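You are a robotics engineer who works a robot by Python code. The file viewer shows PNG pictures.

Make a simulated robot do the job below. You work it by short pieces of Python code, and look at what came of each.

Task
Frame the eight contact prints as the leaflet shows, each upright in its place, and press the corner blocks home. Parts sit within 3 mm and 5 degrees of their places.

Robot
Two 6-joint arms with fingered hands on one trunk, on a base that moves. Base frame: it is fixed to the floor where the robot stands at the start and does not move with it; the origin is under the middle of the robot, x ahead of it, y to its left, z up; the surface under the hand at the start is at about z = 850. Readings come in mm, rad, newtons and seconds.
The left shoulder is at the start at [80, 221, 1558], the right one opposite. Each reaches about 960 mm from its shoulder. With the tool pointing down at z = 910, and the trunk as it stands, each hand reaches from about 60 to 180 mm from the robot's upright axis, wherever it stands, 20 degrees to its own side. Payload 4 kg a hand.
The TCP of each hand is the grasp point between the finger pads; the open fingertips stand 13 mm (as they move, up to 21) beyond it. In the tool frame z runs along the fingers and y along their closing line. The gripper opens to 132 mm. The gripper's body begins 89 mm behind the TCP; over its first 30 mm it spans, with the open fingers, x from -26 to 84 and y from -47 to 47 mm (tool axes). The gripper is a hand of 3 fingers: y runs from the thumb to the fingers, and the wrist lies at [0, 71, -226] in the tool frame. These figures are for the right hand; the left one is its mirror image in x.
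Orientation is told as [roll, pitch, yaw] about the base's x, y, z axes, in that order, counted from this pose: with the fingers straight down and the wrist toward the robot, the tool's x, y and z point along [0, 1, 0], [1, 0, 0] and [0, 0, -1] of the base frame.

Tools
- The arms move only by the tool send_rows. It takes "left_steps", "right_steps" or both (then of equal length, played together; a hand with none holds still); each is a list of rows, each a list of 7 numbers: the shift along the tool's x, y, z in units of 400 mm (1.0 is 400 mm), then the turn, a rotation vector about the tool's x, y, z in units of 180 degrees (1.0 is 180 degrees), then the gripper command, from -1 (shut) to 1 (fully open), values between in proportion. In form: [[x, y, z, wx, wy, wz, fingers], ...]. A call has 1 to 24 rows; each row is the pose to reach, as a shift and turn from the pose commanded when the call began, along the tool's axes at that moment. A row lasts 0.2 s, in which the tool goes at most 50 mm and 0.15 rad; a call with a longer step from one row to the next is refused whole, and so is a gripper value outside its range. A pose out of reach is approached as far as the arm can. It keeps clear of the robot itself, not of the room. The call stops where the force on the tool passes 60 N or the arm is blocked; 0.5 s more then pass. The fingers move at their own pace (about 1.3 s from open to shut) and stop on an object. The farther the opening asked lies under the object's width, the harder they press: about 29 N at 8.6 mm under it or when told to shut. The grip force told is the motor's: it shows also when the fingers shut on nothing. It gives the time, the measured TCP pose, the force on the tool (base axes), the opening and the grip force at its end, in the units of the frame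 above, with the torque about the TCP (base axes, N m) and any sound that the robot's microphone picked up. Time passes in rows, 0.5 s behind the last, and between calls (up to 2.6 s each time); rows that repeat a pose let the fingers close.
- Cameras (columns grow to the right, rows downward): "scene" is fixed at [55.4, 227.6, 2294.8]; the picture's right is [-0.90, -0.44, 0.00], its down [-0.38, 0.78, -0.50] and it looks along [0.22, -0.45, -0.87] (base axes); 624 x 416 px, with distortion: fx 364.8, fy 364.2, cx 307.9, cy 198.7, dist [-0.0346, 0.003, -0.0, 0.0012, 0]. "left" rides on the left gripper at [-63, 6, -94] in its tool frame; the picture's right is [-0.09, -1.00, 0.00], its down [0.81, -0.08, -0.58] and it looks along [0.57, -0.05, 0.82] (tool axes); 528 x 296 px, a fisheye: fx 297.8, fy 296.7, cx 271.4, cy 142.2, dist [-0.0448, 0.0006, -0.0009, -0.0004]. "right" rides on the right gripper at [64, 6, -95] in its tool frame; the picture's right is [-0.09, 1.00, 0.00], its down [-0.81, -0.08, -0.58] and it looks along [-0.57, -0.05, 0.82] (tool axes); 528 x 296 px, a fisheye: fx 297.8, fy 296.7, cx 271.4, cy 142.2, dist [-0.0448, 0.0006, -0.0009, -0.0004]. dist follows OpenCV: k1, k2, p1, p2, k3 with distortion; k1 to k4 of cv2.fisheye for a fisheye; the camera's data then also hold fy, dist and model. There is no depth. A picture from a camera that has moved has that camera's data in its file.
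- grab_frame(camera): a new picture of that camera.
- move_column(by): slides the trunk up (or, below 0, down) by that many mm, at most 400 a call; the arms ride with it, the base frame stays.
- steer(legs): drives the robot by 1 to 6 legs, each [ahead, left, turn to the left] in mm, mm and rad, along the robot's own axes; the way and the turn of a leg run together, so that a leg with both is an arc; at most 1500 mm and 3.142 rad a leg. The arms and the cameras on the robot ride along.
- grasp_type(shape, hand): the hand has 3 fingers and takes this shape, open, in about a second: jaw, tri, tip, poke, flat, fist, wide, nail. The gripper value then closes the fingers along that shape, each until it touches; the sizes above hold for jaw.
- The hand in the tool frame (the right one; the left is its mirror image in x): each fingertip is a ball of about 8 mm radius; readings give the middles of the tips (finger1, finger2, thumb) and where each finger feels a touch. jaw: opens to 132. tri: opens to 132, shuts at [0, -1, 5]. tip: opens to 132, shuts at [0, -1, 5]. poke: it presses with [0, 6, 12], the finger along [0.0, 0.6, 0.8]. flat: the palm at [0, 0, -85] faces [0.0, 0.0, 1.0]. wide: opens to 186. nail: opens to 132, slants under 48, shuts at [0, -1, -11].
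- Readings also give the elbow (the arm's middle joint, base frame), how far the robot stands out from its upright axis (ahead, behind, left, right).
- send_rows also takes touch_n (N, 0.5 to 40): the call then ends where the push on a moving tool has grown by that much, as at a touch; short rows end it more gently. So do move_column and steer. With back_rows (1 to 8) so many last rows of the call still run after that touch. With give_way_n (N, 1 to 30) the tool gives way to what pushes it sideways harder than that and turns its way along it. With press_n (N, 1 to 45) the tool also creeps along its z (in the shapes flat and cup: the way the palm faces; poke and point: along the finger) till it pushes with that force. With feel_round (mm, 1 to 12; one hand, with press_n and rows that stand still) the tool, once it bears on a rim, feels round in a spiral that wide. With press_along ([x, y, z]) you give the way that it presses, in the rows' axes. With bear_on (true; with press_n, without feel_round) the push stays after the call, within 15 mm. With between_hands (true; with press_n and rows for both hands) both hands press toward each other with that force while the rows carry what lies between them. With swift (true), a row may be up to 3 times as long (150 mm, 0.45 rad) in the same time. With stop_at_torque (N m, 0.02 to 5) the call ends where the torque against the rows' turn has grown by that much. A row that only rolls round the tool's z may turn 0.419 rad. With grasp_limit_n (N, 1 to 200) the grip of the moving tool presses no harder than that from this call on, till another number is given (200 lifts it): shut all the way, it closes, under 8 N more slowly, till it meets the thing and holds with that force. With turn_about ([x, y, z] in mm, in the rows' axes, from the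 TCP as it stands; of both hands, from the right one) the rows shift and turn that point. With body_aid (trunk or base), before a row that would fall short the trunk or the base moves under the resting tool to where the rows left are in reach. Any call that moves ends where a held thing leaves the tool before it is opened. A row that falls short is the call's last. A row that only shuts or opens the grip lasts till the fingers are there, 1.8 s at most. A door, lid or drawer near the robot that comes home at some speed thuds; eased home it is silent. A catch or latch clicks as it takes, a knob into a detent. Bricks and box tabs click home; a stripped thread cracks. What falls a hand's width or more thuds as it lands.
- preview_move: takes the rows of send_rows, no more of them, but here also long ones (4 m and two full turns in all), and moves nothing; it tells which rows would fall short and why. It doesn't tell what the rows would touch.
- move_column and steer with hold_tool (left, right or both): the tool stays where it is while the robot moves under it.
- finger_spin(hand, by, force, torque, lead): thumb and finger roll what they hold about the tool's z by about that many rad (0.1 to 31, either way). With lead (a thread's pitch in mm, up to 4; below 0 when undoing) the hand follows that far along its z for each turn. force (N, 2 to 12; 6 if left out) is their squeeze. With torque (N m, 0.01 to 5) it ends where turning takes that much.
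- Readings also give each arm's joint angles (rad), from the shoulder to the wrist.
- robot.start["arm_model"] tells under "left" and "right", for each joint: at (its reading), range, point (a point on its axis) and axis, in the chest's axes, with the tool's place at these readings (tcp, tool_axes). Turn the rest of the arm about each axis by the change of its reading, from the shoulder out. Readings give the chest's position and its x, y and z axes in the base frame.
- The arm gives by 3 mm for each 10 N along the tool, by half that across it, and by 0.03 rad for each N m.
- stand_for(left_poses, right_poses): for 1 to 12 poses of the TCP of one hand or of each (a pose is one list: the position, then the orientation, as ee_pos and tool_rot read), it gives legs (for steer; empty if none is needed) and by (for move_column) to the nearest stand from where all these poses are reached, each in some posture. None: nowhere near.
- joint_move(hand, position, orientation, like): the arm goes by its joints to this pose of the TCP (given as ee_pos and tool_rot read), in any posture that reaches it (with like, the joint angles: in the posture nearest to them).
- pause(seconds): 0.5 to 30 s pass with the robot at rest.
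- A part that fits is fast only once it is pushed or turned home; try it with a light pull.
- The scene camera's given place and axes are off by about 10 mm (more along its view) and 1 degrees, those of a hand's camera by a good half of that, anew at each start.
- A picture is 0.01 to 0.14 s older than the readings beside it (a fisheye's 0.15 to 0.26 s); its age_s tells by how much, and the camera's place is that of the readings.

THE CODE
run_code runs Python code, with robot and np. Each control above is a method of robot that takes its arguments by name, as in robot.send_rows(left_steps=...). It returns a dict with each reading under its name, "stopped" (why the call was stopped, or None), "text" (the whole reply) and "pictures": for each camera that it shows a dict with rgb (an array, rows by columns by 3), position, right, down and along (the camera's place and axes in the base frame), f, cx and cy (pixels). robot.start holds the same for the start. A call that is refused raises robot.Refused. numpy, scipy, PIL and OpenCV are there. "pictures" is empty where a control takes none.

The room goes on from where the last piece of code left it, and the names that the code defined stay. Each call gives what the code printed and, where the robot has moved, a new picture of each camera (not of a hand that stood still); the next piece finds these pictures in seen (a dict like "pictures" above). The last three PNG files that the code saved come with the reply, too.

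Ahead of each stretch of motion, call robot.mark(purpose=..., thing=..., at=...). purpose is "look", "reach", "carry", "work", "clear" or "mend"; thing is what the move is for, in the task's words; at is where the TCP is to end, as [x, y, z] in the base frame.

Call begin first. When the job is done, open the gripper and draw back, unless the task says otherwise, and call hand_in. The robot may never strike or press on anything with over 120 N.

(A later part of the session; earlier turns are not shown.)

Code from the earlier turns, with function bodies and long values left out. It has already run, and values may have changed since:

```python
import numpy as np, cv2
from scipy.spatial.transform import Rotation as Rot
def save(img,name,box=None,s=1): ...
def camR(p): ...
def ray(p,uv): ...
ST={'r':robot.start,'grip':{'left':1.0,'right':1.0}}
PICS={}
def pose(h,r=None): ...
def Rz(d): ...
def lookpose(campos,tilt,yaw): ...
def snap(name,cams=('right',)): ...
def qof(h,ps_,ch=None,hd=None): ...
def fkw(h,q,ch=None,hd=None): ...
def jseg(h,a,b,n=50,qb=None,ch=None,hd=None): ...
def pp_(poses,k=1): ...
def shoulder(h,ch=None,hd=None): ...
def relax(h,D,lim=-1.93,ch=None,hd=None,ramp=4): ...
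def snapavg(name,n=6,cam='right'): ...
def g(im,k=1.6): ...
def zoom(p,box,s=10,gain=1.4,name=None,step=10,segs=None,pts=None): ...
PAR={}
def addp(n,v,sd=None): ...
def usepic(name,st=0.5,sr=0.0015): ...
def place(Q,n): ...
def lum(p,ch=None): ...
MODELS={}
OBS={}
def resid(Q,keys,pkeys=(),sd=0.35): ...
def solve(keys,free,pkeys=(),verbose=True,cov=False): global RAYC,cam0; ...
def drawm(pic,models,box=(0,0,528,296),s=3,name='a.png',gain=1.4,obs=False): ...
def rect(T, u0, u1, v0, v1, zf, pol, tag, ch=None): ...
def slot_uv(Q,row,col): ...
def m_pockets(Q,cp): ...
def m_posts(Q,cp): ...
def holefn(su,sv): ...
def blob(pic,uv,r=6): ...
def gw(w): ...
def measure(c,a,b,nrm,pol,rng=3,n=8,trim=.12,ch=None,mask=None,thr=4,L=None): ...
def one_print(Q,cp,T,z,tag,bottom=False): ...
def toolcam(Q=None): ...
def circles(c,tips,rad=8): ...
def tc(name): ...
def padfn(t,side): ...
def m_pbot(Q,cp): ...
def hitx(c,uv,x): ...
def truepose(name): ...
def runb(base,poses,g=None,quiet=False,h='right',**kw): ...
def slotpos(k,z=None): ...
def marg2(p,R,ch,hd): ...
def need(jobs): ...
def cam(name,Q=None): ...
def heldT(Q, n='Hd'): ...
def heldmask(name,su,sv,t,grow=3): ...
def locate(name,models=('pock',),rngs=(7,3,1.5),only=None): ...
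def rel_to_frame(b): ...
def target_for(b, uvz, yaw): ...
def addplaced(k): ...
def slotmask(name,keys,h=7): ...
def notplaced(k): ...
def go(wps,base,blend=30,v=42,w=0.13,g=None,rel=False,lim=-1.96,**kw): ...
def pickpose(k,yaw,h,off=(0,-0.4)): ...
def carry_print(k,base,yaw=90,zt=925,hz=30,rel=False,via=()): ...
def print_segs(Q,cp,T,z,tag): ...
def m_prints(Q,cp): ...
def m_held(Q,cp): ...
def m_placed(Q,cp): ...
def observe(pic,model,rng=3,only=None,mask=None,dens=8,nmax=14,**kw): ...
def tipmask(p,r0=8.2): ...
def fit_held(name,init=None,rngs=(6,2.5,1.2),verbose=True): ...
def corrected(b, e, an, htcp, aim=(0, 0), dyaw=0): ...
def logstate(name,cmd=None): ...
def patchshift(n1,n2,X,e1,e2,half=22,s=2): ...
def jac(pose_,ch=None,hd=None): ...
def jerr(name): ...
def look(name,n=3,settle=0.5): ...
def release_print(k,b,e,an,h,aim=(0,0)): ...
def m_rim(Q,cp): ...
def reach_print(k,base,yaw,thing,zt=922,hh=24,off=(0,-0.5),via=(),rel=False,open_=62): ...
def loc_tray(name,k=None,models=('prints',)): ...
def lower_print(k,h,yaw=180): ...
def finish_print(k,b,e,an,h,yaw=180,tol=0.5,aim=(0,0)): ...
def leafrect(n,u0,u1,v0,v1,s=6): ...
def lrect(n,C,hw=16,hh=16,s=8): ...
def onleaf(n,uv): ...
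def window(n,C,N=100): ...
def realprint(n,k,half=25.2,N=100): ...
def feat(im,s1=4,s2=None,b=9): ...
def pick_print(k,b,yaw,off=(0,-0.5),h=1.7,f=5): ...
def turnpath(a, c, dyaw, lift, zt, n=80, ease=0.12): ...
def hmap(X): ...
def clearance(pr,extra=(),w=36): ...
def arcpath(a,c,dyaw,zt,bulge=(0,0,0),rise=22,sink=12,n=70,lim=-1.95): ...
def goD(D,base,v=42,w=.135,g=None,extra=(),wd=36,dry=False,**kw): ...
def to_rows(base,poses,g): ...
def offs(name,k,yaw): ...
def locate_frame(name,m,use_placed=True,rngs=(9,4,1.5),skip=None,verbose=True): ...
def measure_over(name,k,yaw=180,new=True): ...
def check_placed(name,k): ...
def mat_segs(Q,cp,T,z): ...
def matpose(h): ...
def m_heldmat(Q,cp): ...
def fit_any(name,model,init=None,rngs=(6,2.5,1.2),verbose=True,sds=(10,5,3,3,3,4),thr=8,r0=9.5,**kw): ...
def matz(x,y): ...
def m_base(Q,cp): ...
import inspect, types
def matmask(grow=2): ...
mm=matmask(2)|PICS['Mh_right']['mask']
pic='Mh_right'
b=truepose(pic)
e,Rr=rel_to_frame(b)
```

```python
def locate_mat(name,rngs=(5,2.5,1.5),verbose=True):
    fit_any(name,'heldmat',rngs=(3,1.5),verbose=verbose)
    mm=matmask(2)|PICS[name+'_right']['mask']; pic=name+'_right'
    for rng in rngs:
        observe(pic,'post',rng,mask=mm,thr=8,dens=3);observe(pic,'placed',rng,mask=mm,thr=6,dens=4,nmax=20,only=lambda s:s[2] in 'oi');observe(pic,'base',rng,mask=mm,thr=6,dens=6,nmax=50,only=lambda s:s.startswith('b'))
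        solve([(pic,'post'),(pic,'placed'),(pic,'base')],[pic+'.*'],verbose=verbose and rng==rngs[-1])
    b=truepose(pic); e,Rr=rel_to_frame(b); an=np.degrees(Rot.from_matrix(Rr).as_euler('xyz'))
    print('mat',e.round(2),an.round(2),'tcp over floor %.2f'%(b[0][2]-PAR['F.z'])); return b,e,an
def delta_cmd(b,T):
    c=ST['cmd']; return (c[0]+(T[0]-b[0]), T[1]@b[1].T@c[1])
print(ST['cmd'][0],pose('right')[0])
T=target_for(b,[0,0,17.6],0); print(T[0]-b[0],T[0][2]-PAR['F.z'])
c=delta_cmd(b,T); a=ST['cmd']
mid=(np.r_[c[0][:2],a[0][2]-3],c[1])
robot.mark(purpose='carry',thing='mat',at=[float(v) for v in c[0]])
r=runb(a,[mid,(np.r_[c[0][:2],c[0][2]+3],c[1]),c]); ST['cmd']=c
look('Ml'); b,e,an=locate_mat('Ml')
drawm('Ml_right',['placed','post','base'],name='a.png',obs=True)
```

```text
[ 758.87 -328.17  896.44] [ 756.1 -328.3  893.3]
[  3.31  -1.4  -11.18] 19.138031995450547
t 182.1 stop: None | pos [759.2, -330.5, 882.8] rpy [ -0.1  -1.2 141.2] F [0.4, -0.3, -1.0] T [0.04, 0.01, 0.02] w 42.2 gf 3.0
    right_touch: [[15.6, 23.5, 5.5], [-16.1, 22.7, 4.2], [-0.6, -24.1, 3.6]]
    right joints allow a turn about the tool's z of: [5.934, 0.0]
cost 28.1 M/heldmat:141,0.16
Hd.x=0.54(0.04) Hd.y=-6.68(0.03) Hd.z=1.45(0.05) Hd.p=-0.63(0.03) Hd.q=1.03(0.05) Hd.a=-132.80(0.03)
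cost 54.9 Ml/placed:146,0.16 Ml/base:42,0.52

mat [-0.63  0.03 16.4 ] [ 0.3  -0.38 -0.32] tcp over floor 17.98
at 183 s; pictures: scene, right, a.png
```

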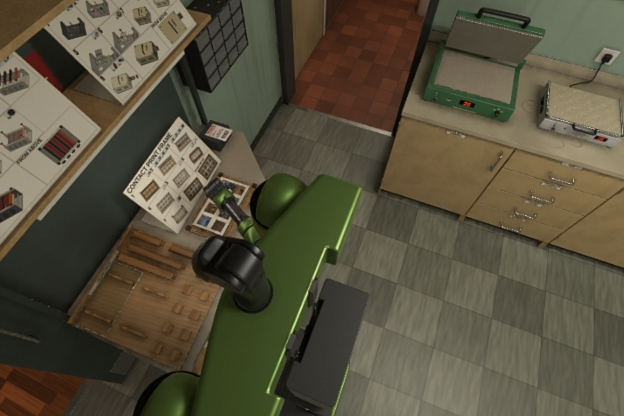

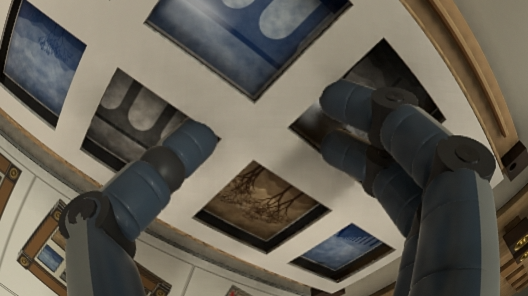

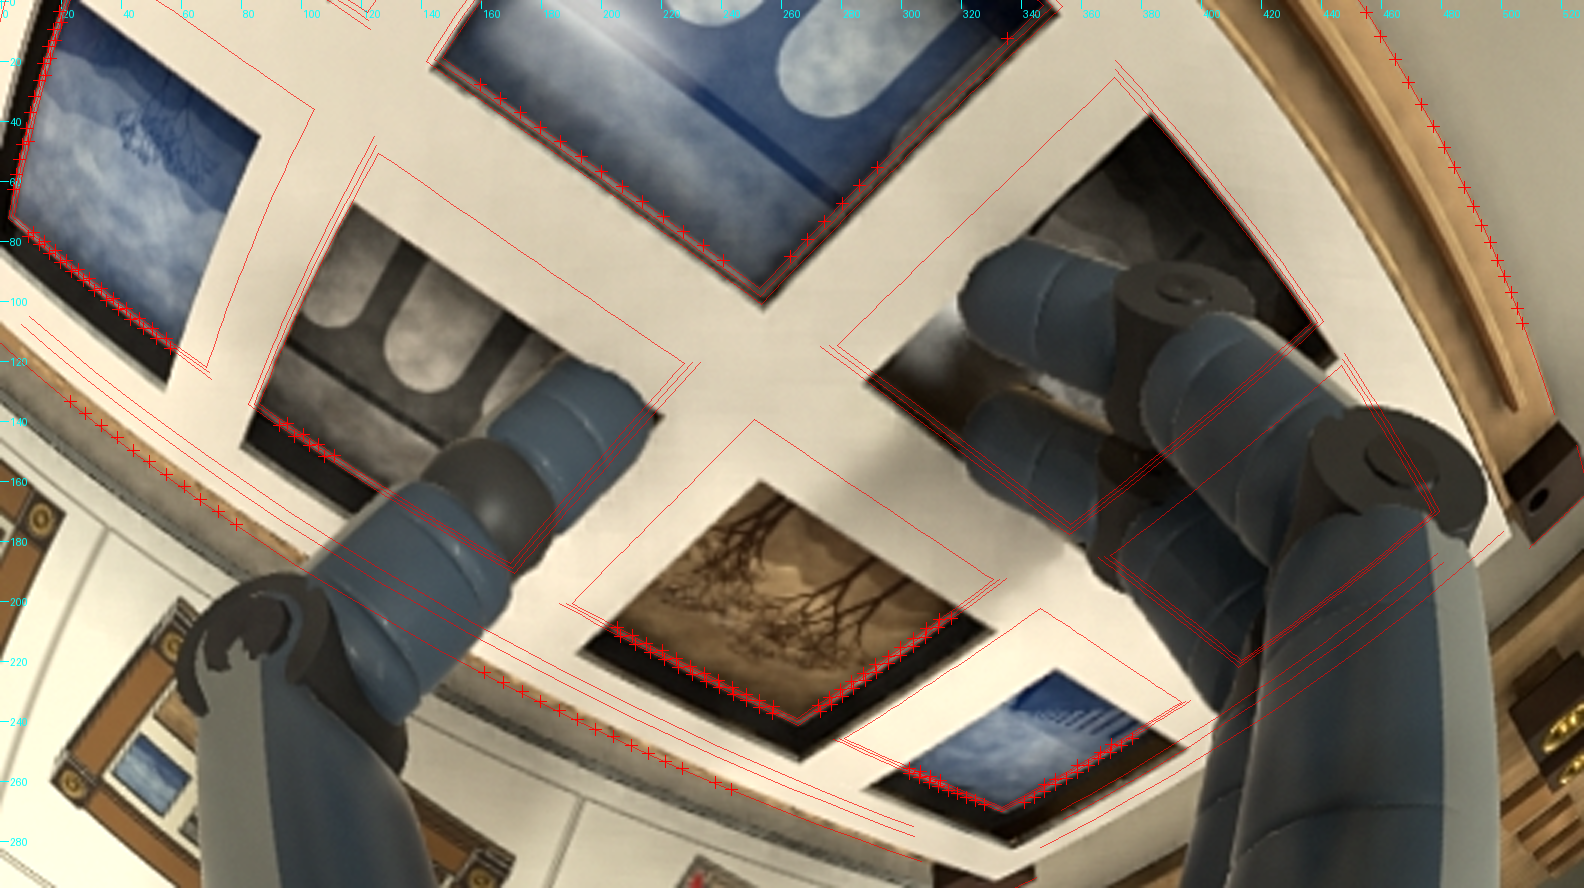

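```python
T=corrected(b,e,an,18.1); c=delta_cmd(b,T); a=ST['cmd']; print(c[0]-a[0])
r=runb(a,[c]); ST['cmd']=c
look('Mt'); b,e,an=locate_mat('Mt')
```

```text
[ 0.6  -0.01  0.12]
t 183.0 stop: None | pos [759.1, -330.4, 882.9] rpy [ -0.1  -1.3 141.6] F [0.3, -0.3, 0.0] T [0.02, 0.02, 0.0] w 42.2 gf 3.6
    right_touch: [[16.1, 22.4, 4.4], [-15.9, 23.2, 5.5], [-0.1, -24.3, 3.6]]
    right joints allow a turn about the tool's z of: [5.934, 0.0]
cost 26.9 M/heldmat:141,0.15
Hd.x=0.55(0.04) Hd.y=-6.67(0.03) Hd.z=1.44(0.05) Hd.p=-0.65(0.03) Hd.q=1.04(0.05) Hd.a=-132.79(0.03)
cost 55.3 Mt/placed:146,0.16 Mt/base:48,0.33

mat [-0.67 -0.17 16.77] [ 0.28 -0.35  0.16] tcp over floor 18.34
at 183 s; pictures: scene
```

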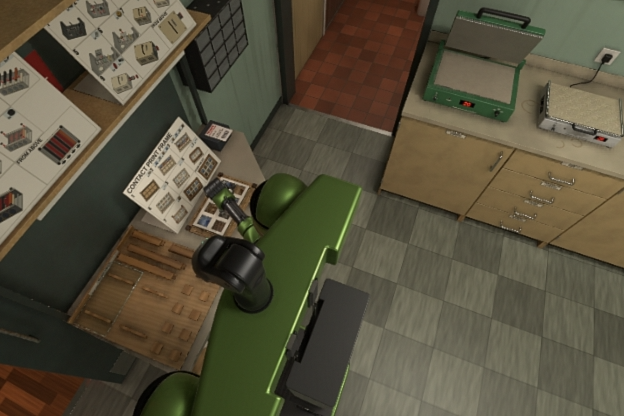

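```python
T=corrected(b,e,an*np.array([1,1,0.5]),18.0); c=delta_cmd(b,T); a=ST['cmd']; print(c[0]-a[0])
r=runb(a,[c]); ST['cmd']=c
look('Mt2'); b,e,an=locate_mat('Mt2')
worst=max(abs(e[0])+abs(np.radians(an[2]))*134,abs(e[1])+abs(np.radians(an[2]))*74); print('worst',worst)
if worst<0.75:
    robot.mark(purpose='clear',thing='mat',at=[float(v) for v in c[0]])
    r=runb(c,[c],g=gw(52))
    look('Mr'); save(g(PICS['Mr_right']['rgb'],1.3),'a.png',s=3)
```

```text
[ 0.66  0.23 -0.34]
t 183.7 stop: None | pos [759.3, -330.7, 882.4] rpy [ -0.1  -1.3 141.6] F [-0.6, 0.1, -0.4] T [0.0, -0.02, -0.02] w 42.2 gf 2.9
    right_touch: [[15.6, 23.0, 4.1], [-16.3, 23.7, 4.3], [-0.2, -24.4, 3.9]]
    right joints allow a turn about the tool's z of: [5.934, 0.0]
cost 28.4 Mt/heldmat:141,0.15
Hd.x=0.54(0.04) Hd.y=-6.68(0.03) Hd.z=1.44(0.06) Hd.p=-0.63(0.03) Hd.q=1.00(0.05) Hd.a=-132.80(0.03)
cost 65.1 Mt2/placed:144,0.16 Mt2/base:50,0.49

mat [-0.68 -0.37 16.  ] [ 0.33 -0.36  0.21] tcp over floor 17.58
worst 1.1753212171608187
at 184 s; pictures: scene
```

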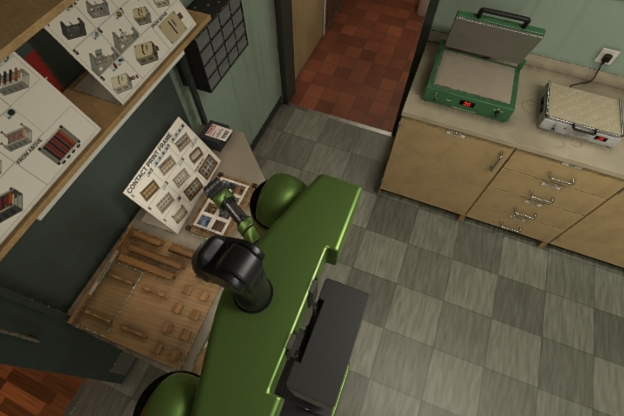

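```python
T=corrected(b,e,an,18.0); c=delta_cmd(b,T); a=ST['cmd']; print(c[0]-a[0])
robot.mark(purpose='carry',thing='mat',at=[float(v) for v in c[0]])
r=runb(a,[c]); ST['cmd']=c
look('Mt3'); b,e,an=locate_mat('Mt3')
worst=max(abs(e[0])+abs(np.radians(an[2]))*134,abs(e[1])+abs(np.radians(an[2]))*74); print('worst',worst)
if worst<0.85:
    robot.mark(purpose='clear',thing='mat',at=[float(v) for v in c[0]])
    r=runb(c,[c],g=gw(52))
    look('Mr'); save(g(PICS['Mr_right']['rgb'],1.3),'a.png',s=3)
```

```text
[0.67 0.44 0.42]
t 184.7 stop: None | pos [761.2, -329.8, 881.5] rpy [ -0.1  -1.3 141.6] F [0.1, -0.6, 0.0] T [-0.02, 0.0, 0.01] w 42.2 gf 3.0
    right_touch: [[15.4, 22.5, 5.1], [-15.8, 23.1, 5.1], [0.3, -24.3, 5.2]]
    right joints allow a turn about the tool's z of: [5.934, 0.0]
cost 24.6 Mt/heldmat:141,0.15
Hd.x=0.57(0.04) Hd.y=-6.67(0.03) Hd.z=1.40(0.05) Hd.p=-0.64(0.03) Hd.q=1.00(0.05) Hd.a=-132.80(0.03)
cost 73.6 Mt3/placed:165,0.26 Mt3/base:39,0.52

mat [ 0.97 -1.   16.61] [ 0.26 -0.06  0.17] tcp over floor 18.16
worst 1.3585268106592163
at 185 s; pictures: scene
```

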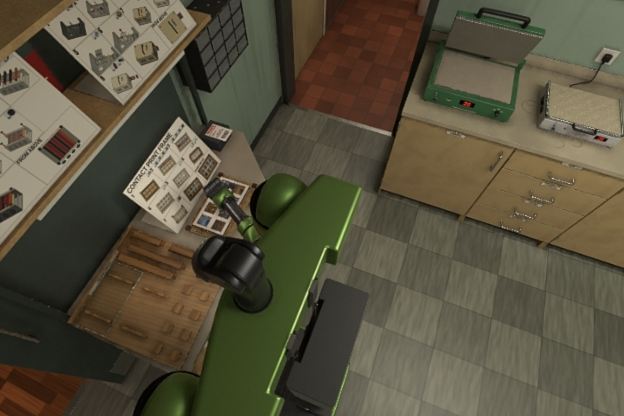

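```python
pic='Mt3_right'
for k in ('tx','ty','tz','rx','ry','rz'): print(k,round(PAR[pic+'.'+k],4),round(PAR['Mt2_right.'+k],4)); PAR[pic+'.'+k]=PAR['Mt2_right.'+k]
b,e,an=locate_mat('Mt3',rngs=(2.5,1.5,1.5,1.2))
drawm('Mt3_right',['placed','post','base'],name='a.png',obs=False)
A=PICS['Mt2_right']['rgb'].astype(float); B=PICS['Mt3_right']['rgb'].astype(float)
save(np.clip(128+3*(B-A),0,255).astype(np.uint8),'b.png',s=3)
```

```text
tx -1.1158 -1.3519
ty 0.5081 1.4555
tz 1.1126 0.0496
rx 0.001 0.0018
ry 0.0019 -0.0031
rz 0.0028 0.0027
cost 24.8 Mt/heldmat:141,0.15
Hd.x=0.57(0.04) Hd.y=-6.67(0.03) Hd.z=1.40(0.05) Hd.p=-0.65(0.03) Hd.q=1.00(0.05) Hd.a=-132.80(0.03)
cost 70.4 Mt3/placed:164,0.25 Mt3/base:36,0.51

mat [ 0.99 -0.98 16.63] [ 0.25 -0.03  0.15] tcp over floor 18.19
at 185 s; pictures: a.png, b.png
```

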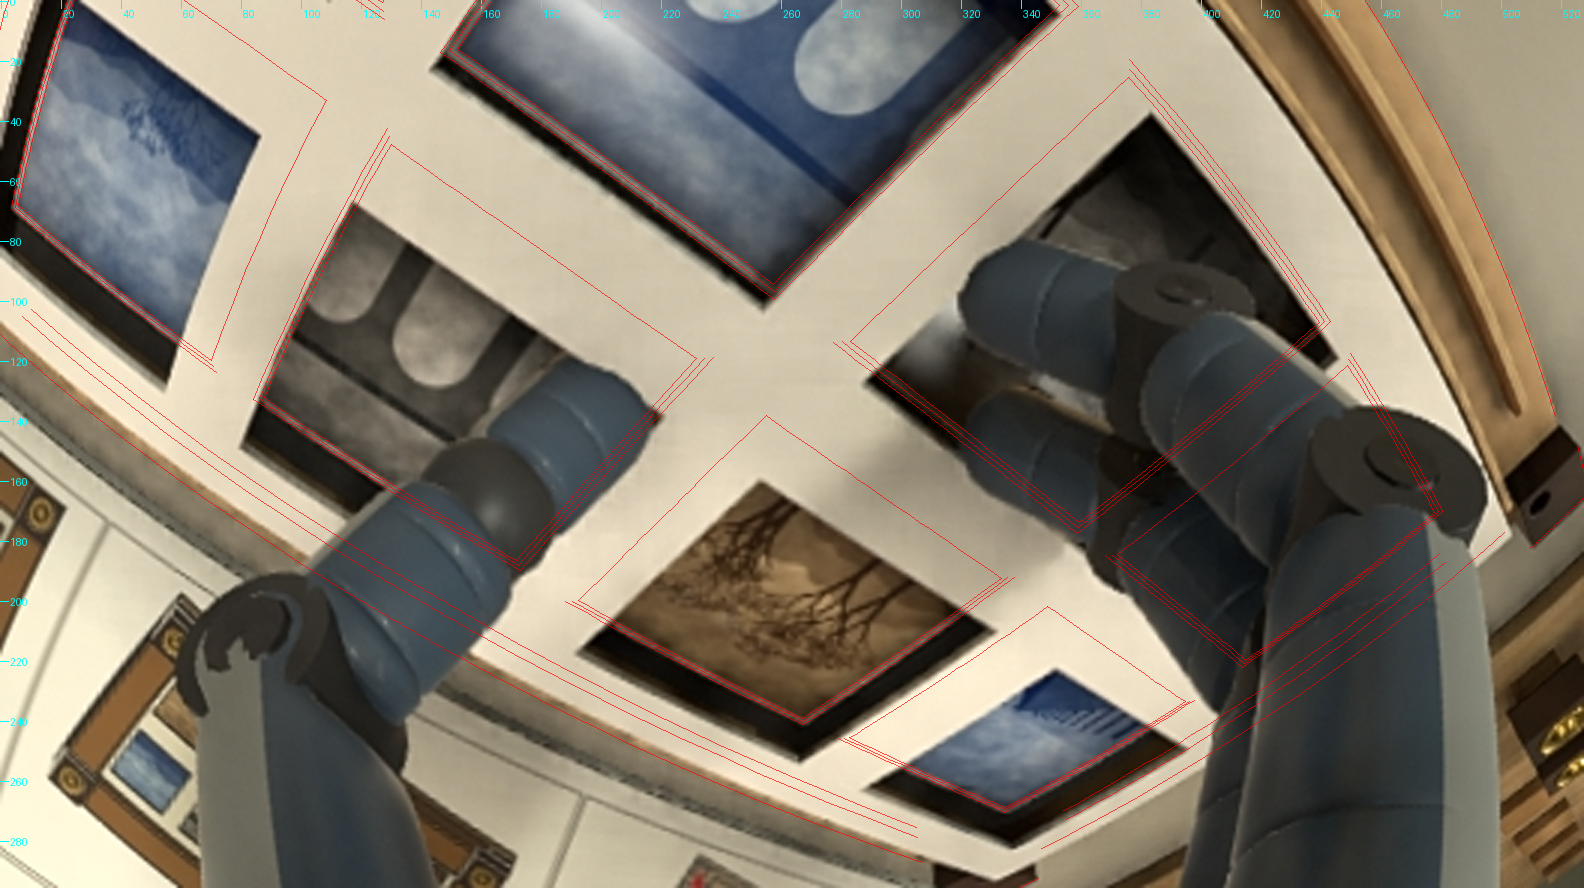

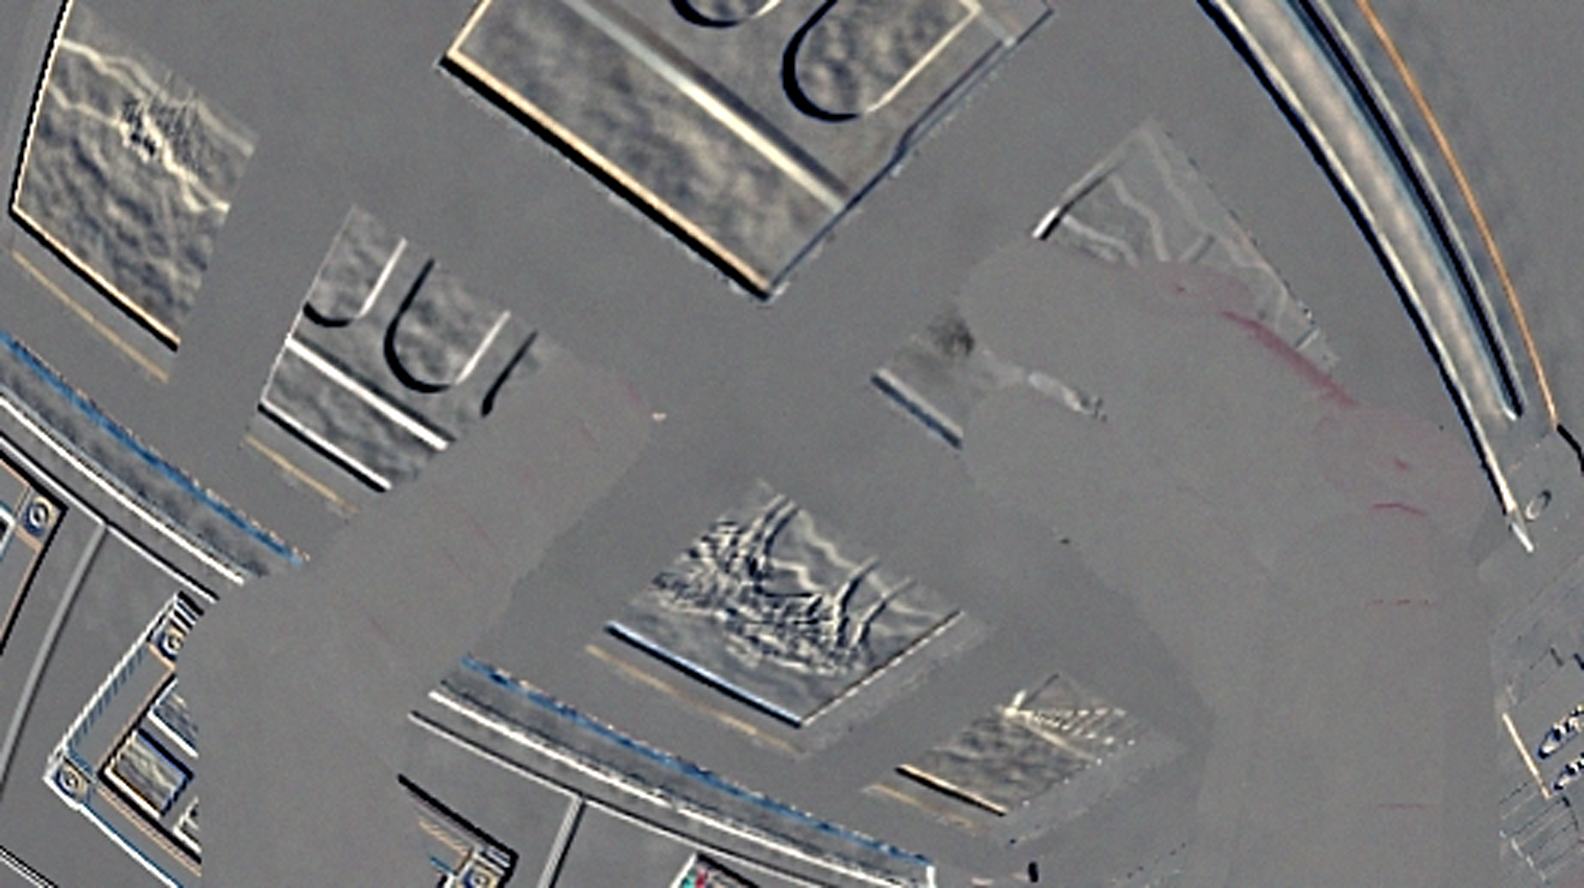

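```python
def resid(pic,model):
    c=cam(pic); S_=MODELS[model](PAR,c['position']); out={}
    for k,m in OBS[(pic,model)].items():
        if k not in S_: continue
        a,b_,N=S_[k][:3]; d=ray(c,np.array(m)[:,:2]); z=a[2]; X=c['position']+d*((z-c['position'][2])/d[:,2])[:,None]
        out[k]=(len(m),round(float(((X-a)@N).mean()),2),round(float(((X-a)@N).std()),2))
    return out
for p_ in ('Mh','Ml','Mt2','Mt3'):
    print(p_,resid(p_+'_right','placed'),resid(p_+'_right','base'))
```

```text
Mh {'T3of': (6, -0.18, 0.07), 'T3if': (6, -0.04, 0.07), 'T2of': (10, -0.03, 0.1), 'T2ol': (11, -0.22, 0.04), 'T2if': (7, -0.03, 0.04), 'T2il': (10, -0.23, 0.08), 'T1of': (5, 0.14, 0.12), 'T1ol': (10, 0.15, 0.12), 'T1if': (5, -0.31, 0.15), 'T1il': (6, -0.56, 0.11), 'T1ir': (10, -0.22, 0.05), 'T4of': (12, -0.11, 0.05), 'T4or': (10, -0.15, 0.05), 'T4if': (11, 0.08, 0.06), 'T4ir': (10, 0.12, 0.08), 'B3of': (14, -0.06, 0.03), 'B3ol': (14, -0.11, 0.05), 'B3if': (13, 0.33, 0.04), 'B3il': (9, 0.23, 0.03), 'B2of': (4, -0.15, 0.03), 'B2on': (10, -0.0, 0.06), 'B2if': (5, 0.16, 0.04), 'B2in': (9, 0.23, 0.03)} {'bn': (16, -0.13, 0.07), 'bl': (2, -0.23, 0.08)}
Ml {'T3of': (4, -0.06, 0.06), 'T3if': (4, 0.07, 0.04), 'T2of': (12, 0.11, 0.1), 'T2ol': (12, -0.11, 0.08), 'T2if': (12, -0.01, 0.08), 'T2il': (11, -0.12, 0.05), 'T1of': (9, -0.01, 0.14), 'T1ol': (11, 0.58, 0.14), 'T1if': (4, -0.1, 0.15), 'T1il': (5, -0.26, 0.21), 'T4of': (13, -0.01, 0.06), 'T4or': (12, -0.04, 0.02), 'T4if': (12, 0.2, 0.05), 'T4ir': (5, 0.34, 0.01), 'B3if': (13, -0.03, 0.02), 'B3il': (7, -0.05, 0.06)} {'bf': (25, -0.56, 0.19), 'bn': (17, -0.09, 0.08)}
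Mt2 {'T3of': (4, -0.08, 0.06), 'T3if': (4, 0.05, 0.04), 'T2of': (12, 0.12, 0.09), 'T2ol': (12, -0.13, 0.1), 'T2if': (12, 0.01, 0.06), 'T2il': (11, -0.1, 0.08), 'T1of': (9, 0.19, 0.12), 'T1ol': (12, 0.6, 0.17), 'T1if': (6, -0.2, 0.09), 'T1il': (5, -0.44, 0.8), 'T4of': (13, -0.0, 0.04), 'T4or': (11, -0.06, 0.02), 'T4if': (12, 0.22, 0.04), 'T4ir': (6, 0.31, 0.04), 'B3if': (13, -0.03, 0.03), 'B3il': (1, -0.12, 0.0), 'B2if': (1, -0.22, 0.0)} {'bf': (33, -0.48, 0.23), 'bn': (17, -0.12, 0.11)}
Mt3 {'T3of': (4, -0.09, 0.06), 'T3if': (4, 0.06, 0.06), 'T2of': (12, 0.08, 0.06), 'T2ol': (12, -0.15, 0.07), 'T2if': (12, -0.0, 0.06), 'T2il': (11, -0.1, 0.04), 'T1of': (9, 0.02, 0.12), 'T1ol': (11, 0.42, 0.07), 'T1if': (6, -0.15, 0.18), 'T1il': (4, -0.36, 0.1), 'T4of': (12, -0.03, 0.06), 'T4or': (11, -0.14, 0.06), 'T4if': (12, 0.22, 0.03), 'T4ir': (11, 0.16, 0.09), 'B3of': (14, -0.21, 0.04), 'B3if': (13, 0.22, 0.03), 'B2of': (5, -0.33, 0.09), 'B2if': (1, 0.07, 0.0)} {'bf': (19, -0.56, 0.16), 'bn': (17, -0.1, 0.06)}
at 185 s; pictures: none, as the robot has not moved
```

```python
T=corrected(b,e,an,18.0); c=delta_cmd(b,T); a=ST['cmd']; print(c[0]-a[0])
r=runb(a,[c]); ST['cmd']=c
look('Mt4'); b,e,an=locate_mat('Mt4')
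worst=max(abs(e[0])+abs(np.radians(an[2]))*134,abs(e[1])+abs(np.radians(an[2]))*74); print('worst',worst)
if worst<1.0:
    robot.mark(purpose='clear',thing='mat',at=[float(v) for v in c[0]])
    r=runb(c,[c],g=gw(52))
    look('Mr'); save(g(PICS['Mr_right']['rgb'],1.3),'a.png',s=3)
```

```text
[-1.05  0.91 -0.19]
t 185.8 stop: None | pos [761.4, -328.2, 882.6] rpy [  0.   -1.2 141.1] F [-0.7, 0.2, -0.3] T [-0.03, 0.0, 0.04] w 42.2 gf 3.6
    right_touch: [[15.3, 22.7, 4.8], [-15.4, 22.9, 4.7], [-0.1, -25.4, 3.6]]
    right joints allow a turn about the tool's z of: [5.934, 0.0]
Traceback (most recent call last):
  File "code108", line 4, in <module>
    look('Mt4'); b,e,an=locate_mat('Mt4')
                        ~~~~~~~~~~^^^^^^^
  File "code102", line 3, in locate_mat
    fit_any(name,'heldmat',rngs=(3,1.5),verbose=verbose)
    ~~~~~~~^^^^^^^^^^^^^^^^^^^^^^^^^^^^^^^^^^^^^^^^^^^^^
  File "code88", line 10, in fit_any
    n=observe(name+'_tool',model,rng,mask=m,dens=4,nmax=40,trim=.05,thr=thr,**kw); solve([(name+'_tool',model)],['Hd.*'],verbose=verbose and rng==rngs[-1])
                                                                                   ~~~~~^^^^^^^^^^^^^^^^^^^^^^^^^^^^^^^^^^^^^^^^^^^^^^^^^^^^^^^^^^^^^^^^^^^
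TypeError: resid() takes 2 positional arguments but 3 were given
at 186 s; pictures: scene
```

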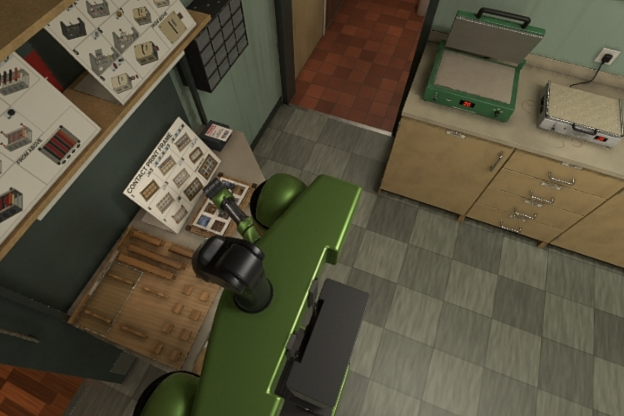

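```python
import dis
resid_seg=resid
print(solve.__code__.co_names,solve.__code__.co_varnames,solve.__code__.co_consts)
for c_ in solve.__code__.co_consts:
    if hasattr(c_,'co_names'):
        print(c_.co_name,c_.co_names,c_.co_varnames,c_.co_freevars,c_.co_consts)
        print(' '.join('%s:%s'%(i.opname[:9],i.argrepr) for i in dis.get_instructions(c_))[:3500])
print(' '.join('%s:%s'%(i.opname[:9],i.argrepr) for i in dis.get_instructions(solve))[:6000])
k=list(OBS[('Mt3_right','placed')].items())[0]; print(k[0],np.array(k[1]).shape,k[1][:2])
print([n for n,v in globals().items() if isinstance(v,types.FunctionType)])
```

```text
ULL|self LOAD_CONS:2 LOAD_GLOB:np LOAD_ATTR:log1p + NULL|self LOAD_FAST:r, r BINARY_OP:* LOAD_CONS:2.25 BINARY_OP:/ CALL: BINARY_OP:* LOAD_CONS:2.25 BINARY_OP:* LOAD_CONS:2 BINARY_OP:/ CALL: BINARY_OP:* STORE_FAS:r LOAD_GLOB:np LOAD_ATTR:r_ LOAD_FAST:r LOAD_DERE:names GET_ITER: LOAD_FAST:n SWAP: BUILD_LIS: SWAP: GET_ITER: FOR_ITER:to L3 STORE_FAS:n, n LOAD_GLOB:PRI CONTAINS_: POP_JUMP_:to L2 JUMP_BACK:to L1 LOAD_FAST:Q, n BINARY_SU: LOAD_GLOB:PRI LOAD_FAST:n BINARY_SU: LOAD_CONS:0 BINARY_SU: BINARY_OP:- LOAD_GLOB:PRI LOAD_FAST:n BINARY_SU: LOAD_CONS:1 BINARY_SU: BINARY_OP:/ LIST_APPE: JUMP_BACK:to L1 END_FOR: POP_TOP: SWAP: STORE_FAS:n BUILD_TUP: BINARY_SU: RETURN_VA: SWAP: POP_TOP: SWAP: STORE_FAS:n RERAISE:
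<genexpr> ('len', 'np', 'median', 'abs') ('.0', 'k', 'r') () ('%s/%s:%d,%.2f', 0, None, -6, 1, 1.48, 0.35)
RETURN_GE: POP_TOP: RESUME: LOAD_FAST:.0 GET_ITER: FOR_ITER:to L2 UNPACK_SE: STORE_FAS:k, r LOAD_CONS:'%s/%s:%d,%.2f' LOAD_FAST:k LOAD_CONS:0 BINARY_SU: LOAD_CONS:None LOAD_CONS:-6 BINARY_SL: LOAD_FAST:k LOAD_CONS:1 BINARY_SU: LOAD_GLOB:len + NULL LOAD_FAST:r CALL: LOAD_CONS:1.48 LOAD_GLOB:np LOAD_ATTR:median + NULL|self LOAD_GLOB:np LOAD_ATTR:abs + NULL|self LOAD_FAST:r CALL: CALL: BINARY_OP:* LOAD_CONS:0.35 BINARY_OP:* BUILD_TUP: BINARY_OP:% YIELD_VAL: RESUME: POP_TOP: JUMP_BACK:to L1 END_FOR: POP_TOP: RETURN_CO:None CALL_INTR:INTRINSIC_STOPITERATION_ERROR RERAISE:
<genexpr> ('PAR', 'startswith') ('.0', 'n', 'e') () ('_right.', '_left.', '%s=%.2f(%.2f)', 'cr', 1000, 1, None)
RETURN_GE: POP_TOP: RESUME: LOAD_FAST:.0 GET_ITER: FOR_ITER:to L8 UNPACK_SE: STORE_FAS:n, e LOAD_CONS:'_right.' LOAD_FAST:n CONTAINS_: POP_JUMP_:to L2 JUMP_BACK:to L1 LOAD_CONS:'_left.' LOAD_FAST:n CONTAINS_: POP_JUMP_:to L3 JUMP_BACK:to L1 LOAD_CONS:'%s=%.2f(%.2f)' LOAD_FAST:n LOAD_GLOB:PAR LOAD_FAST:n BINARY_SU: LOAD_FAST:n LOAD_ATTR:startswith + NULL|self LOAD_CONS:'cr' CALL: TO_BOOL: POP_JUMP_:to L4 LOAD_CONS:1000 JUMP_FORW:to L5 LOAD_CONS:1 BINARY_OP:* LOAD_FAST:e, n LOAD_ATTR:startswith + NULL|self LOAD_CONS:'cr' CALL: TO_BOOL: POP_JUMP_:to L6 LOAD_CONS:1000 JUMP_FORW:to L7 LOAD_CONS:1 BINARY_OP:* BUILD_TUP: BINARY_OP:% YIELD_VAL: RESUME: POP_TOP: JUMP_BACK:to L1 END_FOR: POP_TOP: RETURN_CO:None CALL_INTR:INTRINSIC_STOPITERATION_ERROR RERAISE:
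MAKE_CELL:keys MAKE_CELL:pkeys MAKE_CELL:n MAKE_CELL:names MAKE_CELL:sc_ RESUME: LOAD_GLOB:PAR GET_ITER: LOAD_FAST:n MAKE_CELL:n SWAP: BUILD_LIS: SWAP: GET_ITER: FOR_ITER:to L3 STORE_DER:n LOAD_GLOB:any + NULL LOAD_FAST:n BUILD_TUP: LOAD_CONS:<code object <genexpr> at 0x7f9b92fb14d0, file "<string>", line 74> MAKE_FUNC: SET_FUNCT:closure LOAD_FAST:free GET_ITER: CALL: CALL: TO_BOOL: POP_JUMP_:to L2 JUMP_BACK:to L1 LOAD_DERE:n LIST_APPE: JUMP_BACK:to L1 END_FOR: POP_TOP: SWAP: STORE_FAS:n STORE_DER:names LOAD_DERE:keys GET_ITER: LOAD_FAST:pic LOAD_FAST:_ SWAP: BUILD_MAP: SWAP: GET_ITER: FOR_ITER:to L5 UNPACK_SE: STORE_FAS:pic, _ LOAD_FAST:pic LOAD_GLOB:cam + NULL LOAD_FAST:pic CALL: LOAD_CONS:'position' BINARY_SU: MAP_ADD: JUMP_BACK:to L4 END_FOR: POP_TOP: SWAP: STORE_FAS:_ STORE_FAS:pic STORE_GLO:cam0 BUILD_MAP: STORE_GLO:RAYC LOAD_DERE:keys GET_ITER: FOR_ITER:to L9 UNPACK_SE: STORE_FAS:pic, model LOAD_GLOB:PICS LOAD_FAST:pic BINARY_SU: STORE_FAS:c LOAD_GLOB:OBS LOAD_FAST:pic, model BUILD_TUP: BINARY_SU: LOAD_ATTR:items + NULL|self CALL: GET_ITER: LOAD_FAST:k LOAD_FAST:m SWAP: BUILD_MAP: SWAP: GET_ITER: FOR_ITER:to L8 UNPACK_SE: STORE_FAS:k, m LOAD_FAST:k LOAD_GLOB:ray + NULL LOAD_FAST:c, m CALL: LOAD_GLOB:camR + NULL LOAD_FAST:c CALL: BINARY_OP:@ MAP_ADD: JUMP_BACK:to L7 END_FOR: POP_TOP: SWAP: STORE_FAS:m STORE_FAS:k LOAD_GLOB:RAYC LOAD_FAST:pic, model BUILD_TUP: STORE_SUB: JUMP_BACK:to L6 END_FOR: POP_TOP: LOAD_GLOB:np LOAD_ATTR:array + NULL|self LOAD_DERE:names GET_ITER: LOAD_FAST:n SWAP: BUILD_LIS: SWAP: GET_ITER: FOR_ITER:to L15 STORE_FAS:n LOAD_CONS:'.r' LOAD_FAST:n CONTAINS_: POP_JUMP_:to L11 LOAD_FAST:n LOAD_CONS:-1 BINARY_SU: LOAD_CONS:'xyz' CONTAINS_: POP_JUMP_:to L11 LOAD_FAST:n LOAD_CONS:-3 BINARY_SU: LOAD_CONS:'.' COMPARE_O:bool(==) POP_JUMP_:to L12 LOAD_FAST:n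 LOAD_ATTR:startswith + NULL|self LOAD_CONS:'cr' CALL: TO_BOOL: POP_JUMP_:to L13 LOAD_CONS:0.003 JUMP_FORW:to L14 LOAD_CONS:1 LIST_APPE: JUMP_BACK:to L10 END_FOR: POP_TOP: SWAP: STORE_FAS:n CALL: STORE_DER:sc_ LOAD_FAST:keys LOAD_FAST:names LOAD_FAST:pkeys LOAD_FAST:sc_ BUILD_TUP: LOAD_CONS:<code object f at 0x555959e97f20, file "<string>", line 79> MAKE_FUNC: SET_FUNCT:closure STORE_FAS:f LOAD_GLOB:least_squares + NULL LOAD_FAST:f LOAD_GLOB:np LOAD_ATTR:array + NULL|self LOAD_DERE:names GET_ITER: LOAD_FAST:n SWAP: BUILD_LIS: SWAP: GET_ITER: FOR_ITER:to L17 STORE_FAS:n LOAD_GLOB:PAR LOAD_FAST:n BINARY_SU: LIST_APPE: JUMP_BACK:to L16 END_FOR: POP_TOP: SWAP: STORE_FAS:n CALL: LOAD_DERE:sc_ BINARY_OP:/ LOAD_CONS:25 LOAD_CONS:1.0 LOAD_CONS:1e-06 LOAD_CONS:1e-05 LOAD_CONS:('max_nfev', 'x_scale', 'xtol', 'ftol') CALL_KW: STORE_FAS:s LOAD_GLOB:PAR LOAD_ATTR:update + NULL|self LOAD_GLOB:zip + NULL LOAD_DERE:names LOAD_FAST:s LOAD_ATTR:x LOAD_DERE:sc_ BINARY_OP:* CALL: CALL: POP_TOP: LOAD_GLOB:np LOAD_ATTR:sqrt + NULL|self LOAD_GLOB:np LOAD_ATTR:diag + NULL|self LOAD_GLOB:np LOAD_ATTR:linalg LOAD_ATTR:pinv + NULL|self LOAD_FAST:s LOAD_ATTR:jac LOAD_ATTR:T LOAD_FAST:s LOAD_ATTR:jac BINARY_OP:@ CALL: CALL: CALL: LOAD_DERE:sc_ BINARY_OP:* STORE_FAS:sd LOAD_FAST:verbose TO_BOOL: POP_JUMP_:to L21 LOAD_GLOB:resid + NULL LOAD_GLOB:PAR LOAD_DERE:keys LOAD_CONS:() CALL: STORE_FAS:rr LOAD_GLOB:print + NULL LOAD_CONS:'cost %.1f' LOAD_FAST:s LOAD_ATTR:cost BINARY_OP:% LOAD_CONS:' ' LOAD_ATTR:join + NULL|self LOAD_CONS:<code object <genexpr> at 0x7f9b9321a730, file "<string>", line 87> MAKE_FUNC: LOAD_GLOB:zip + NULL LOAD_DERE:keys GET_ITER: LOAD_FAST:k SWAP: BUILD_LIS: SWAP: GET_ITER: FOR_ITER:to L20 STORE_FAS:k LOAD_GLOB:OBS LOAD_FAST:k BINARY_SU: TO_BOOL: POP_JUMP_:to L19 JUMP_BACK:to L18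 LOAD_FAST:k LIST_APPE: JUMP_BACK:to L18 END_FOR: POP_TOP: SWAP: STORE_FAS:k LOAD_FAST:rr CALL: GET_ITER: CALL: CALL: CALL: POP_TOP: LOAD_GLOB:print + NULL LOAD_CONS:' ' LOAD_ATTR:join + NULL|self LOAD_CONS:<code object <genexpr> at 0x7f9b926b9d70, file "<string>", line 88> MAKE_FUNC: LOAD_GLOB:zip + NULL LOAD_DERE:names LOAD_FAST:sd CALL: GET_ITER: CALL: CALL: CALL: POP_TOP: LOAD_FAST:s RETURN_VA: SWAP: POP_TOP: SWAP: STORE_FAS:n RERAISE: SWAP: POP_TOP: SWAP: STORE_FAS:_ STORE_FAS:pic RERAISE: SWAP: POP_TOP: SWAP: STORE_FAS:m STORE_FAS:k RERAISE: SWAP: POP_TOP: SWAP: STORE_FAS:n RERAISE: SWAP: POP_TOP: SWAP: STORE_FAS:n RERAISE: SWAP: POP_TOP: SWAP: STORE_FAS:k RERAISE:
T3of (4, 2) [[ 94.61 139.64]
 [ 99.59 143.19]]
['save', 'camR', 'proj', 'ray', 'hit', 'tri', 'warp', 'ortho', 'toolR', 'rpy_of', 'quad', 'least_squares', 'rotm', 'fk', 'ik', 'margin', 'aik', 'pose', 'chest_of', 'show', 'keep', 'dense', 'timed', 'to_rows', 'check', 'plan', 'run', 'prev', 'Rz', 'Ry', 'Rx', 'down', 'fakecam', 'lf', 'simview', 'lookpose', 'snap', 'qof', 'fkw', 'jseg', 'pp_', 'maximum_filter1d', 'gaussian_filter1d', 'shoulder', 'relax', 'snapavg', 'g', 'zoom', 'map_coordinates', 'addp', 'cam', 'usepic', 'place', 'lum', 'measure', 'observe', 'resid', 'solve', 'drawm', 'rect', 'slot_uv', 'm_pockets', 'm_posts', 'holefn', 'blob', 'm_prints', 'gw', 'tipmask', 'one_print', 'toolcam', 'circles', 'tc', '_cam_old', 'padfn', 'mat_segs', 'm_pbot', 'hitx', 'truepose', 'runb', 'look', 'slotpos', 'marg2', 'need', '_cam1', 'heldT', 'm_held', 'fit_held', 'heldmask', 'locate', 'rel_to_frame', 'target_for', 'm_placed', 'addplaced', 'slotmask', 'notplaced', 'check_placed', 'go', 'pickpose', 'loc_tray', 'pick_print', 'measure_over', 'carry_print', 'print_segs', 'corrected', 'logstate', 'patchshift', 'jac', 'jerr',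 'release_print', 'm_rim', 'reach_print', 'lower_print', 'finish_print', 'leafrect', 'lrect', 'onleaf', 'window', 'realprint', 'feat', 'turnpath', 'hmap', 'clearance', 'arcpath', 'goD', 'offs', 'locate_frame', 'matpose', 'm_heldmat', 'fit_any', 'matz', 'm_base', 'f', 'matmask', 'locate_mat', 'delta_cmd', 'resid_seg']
at 186 s; pictures: none, as the robot has not moved
```

```python
def resid(Q,keys,pkeys=()):
    out=[]; cams={}
    for pic,model in keys:
        if not OBS[(pic,model)]: continue
        if pic not in cams: cams[pic]=cam(pic,Q)
        c=cams[pic]; S_=MODELS[model](Q,cam0[pic]); Rc=camR(c); rr=[]
        for k,d in RAYC[(pic,model)].items():
            if k not in S_: rr.append(np.zeros(len(d))); continue
            n=np.cross(S_[k][0]-c['position'],S_[k][1]-c['position']); n/=np.linalg.norm(n)
            rr.append((d/np.linalg.norm(d,axis=1)[:,None])@(Rc.T@n)*298/0.35)
        out.append(np.concatenate(rr))
    return out
del f
b,e,an=locate_mat('Mt3',rngs=(2.5,1.5))
b,e,an=locate_mat('Mt4')
worst=max(abs(e[0])+abs(np.radians(an[2]))*134,abs(e[1])+abs(np.radians(an[2]))*74); print('worst',worst)
```

```text
cost 24.7 Mt/heldmat:141,0.15
Hd.x=0.58(0.04) Hd.y=-6.67(0.03) Hd.z=1.40(0.05) Hd.p=-0.65(0.03) Hd.q=1.00(0.05) Hd.a=-132.80(0.03)
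cost 72.0 Mt3/placed:165,0.23 Mt3/base:36,0.49

mat [ 0.98 -0.99 16.64] [ 0.26 -0.03  0.15] tcp over floor 18.18
cost 25.6 Mt/heldmat:141,0.15
Hd.x=0.58(0.04) Hd.y=-6.67(0.03) Hd.z=1.41(0.05) Hd.p=-0.65(0.03) Hd.q=1.00(0.05) Hd.a=-132.80(0.03)
cost 81.6 Mt4/placed:170,0.29 Mt4/base:43,0.52

mat [ 0.79  0.97 15.89] [ 0.27 -0.14 -0.3 ] tcp over floor 17.45
worst 1.4868429722474175
at 186 s; pictures: none, as the robot has not moved
```

```python
T=corrected(b,e*0.8,an*0.6,17.7); c=delta_cmd(b,T); a=ST['cmd']; print(c[0]-a[0])
r=runb(a,[c]); ST['cmd']=c
look('Mt5'); b,e,an=locate_mat('Mt5',verbose=False)
worst=max(abs(e[0])+abs(np.radians(an[2]))*134,abs(e[1])+abs(np.radians(an[2]))*74); print('worst',worst)
robot.mark(purpose='clear',thing='mat',at=[float(v) for v in c[0]])
r=runb(c,[c],g=gw(50))
look('Mr'); save(g(PICS['Mr_right']['rgb'],1.3),'a.png',s=3)
```

```text
[-0.58 -0.84  0.25]
t 187.0 stop: None | pos [760.8, -327.8, 883.1] rpy [  0.   -1.2 141.1] F [1.6, 0.5, -0.4] T [0.01, 0.0, -0.01] w 42.2 gf 3.6
    right_touch: [[16.0, 22.5, 4.4], [-16.6, 23.1, 5.2], [0.3, -24.5, 4.0]]
    right joints allow a turn about the tool's z of: [5.934, 0.0]
mat [ 0.27 -0.58 17.52] [ 0.27 -0.01 -0.33] tcp over floor 19.12
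worst 1.0568181524850617
t 188.7 stop: None | pos [760.9, -327.7, 883.3] rpy [  0.   -1.2 141.1] F [0.4, -0.5, -0.2] T [-0.01, -0.04, -0.01] w 49.7 gf 0.0
    right joints allow a turn about the tool's z of: [5.934, 0.0]
at 189 s; pictures: scene, right, a.png
```

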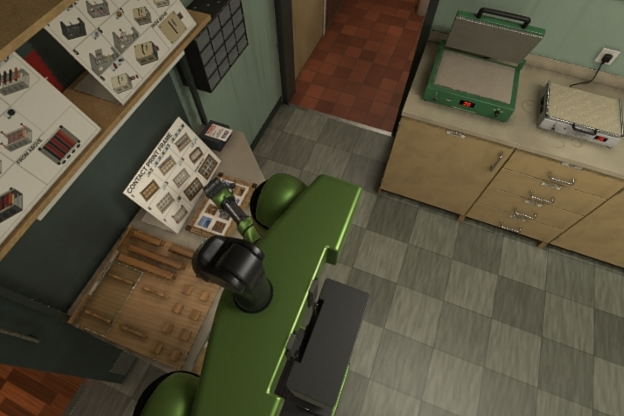

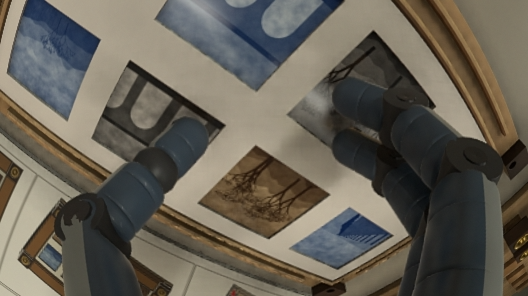

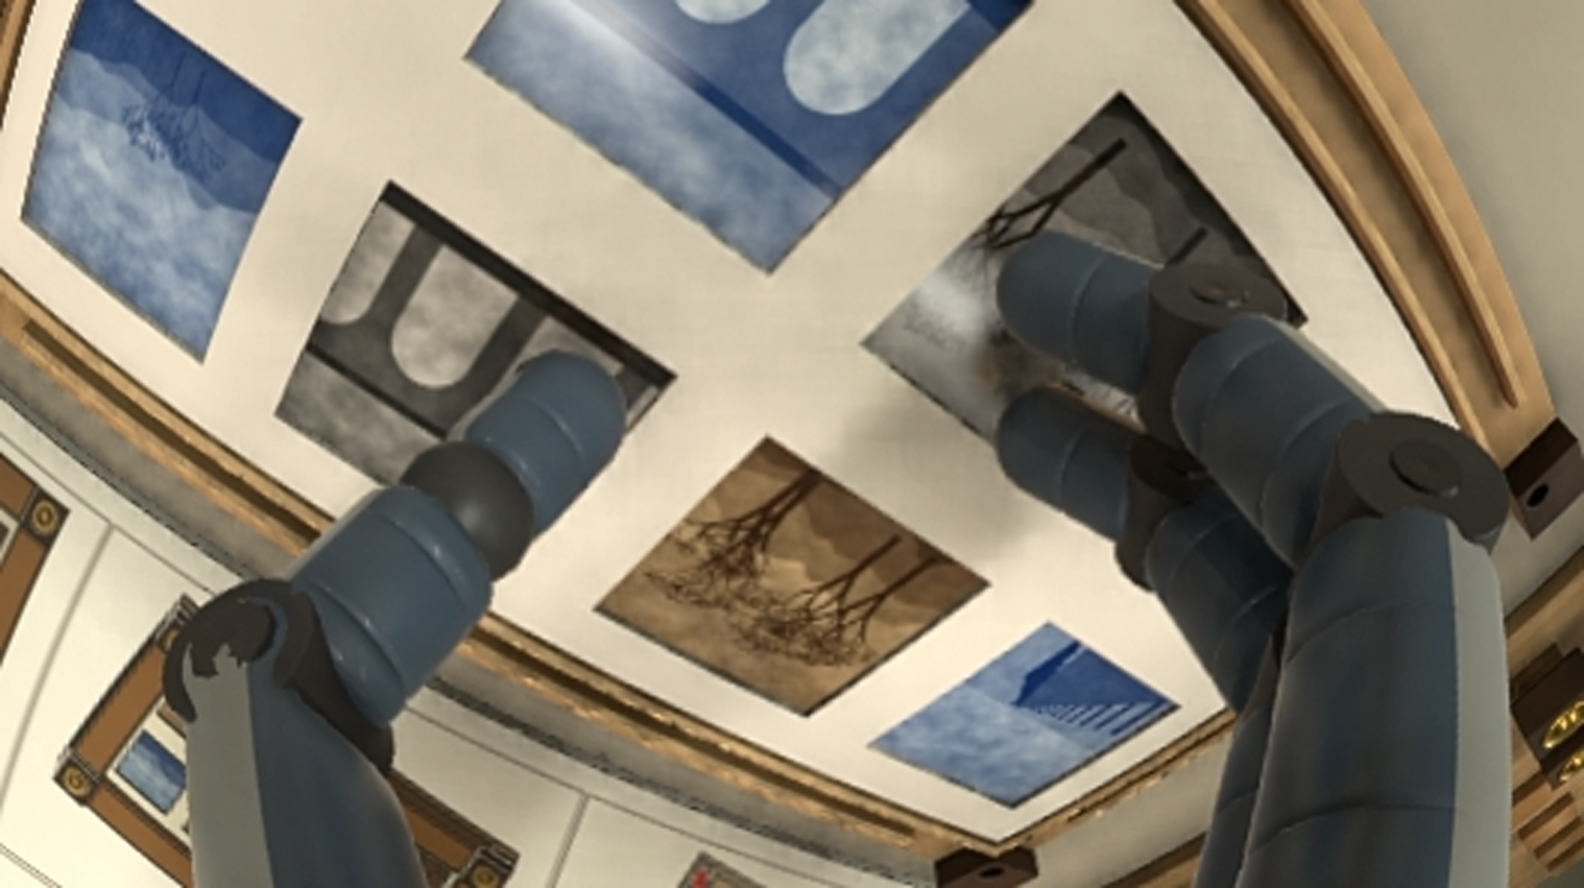

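```python
pic='Mr_right'
for k in ('tx','ty','tz','rx','ry','rz'): PAR[pic+'.'+k]=PAR['Mt5_right.'+k]
c5=cam('Mt5_right'); cr=cam(pic)
for k,d in zip('xyz',c5['position']-cr['position']): PAR[pic+'.t'+k]+=d
b=truepose(pic)
Tm=(Rz(PAR['F.a'])@[0,0,6.2]+[PAR['F.x'],PAR['F.y'],PAR['F.z']])
o_=b[1].T@(Tm-b[0]); eul=Rot.from_matrix(b[1].T@Rz(PAR['F.a'])@np.diag([1,-1,-1.])).as_euler('xyz',degrees=True)
fit_any('Mr','heldmat',init=list(o_)+list(eul),rngs=(6,3,1.5))
mm=matmask(1)|PICS[pic]['mask']
for rng in (3,1.5):
    observe(pic,'post',rng,mask=mm,thr=8,dens=3);observe(pic,'base',rng,mask=mm,thr=6,dens=6,nmax=50,only=lambda s:s.startswith('b')); observe(pic,'rim',rng,mask=mm,thr=6,dens=6,nmax=50)
    solve([(pic,'post'),(pic,'rim'),(pic,'base')],[pic+'.*'])
for bb in (b,truepose(pic)):
    e,Rr=rel_to_frame(bb); print(e.round(2),np.degrees(Rot.from_matrix(Rr).as_euler('xyz')).round(2))
drawm('Mr_right',['rim','post','base'],name='a.png',obs=False)
```

```text
cost 18.4 M/heldmat:158,0.15
Hd.x=-0.01(0.04) Hd.y=-6.47(0.03) Hd.z=12.53(0.05) Hd.p=-0.77(0.02) Hd.q=0.77(0.05) Hd.a=-133.46(0.02)
cost 34.5 Mr/post:1,0.41 Mr/rim:44,0.20 Mr/base:58,0.21

cost 38.0 Mr/post:1,0.40 Mr/rim:48,0.17 Mr/base:58,0.22

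[0.3  0.13 6.44] [0.16 0.25 0.34]
[-0.53 -0.24  6.47] [ 0.   -0.46  0.23]
at 189 s; pictures: a.png
```

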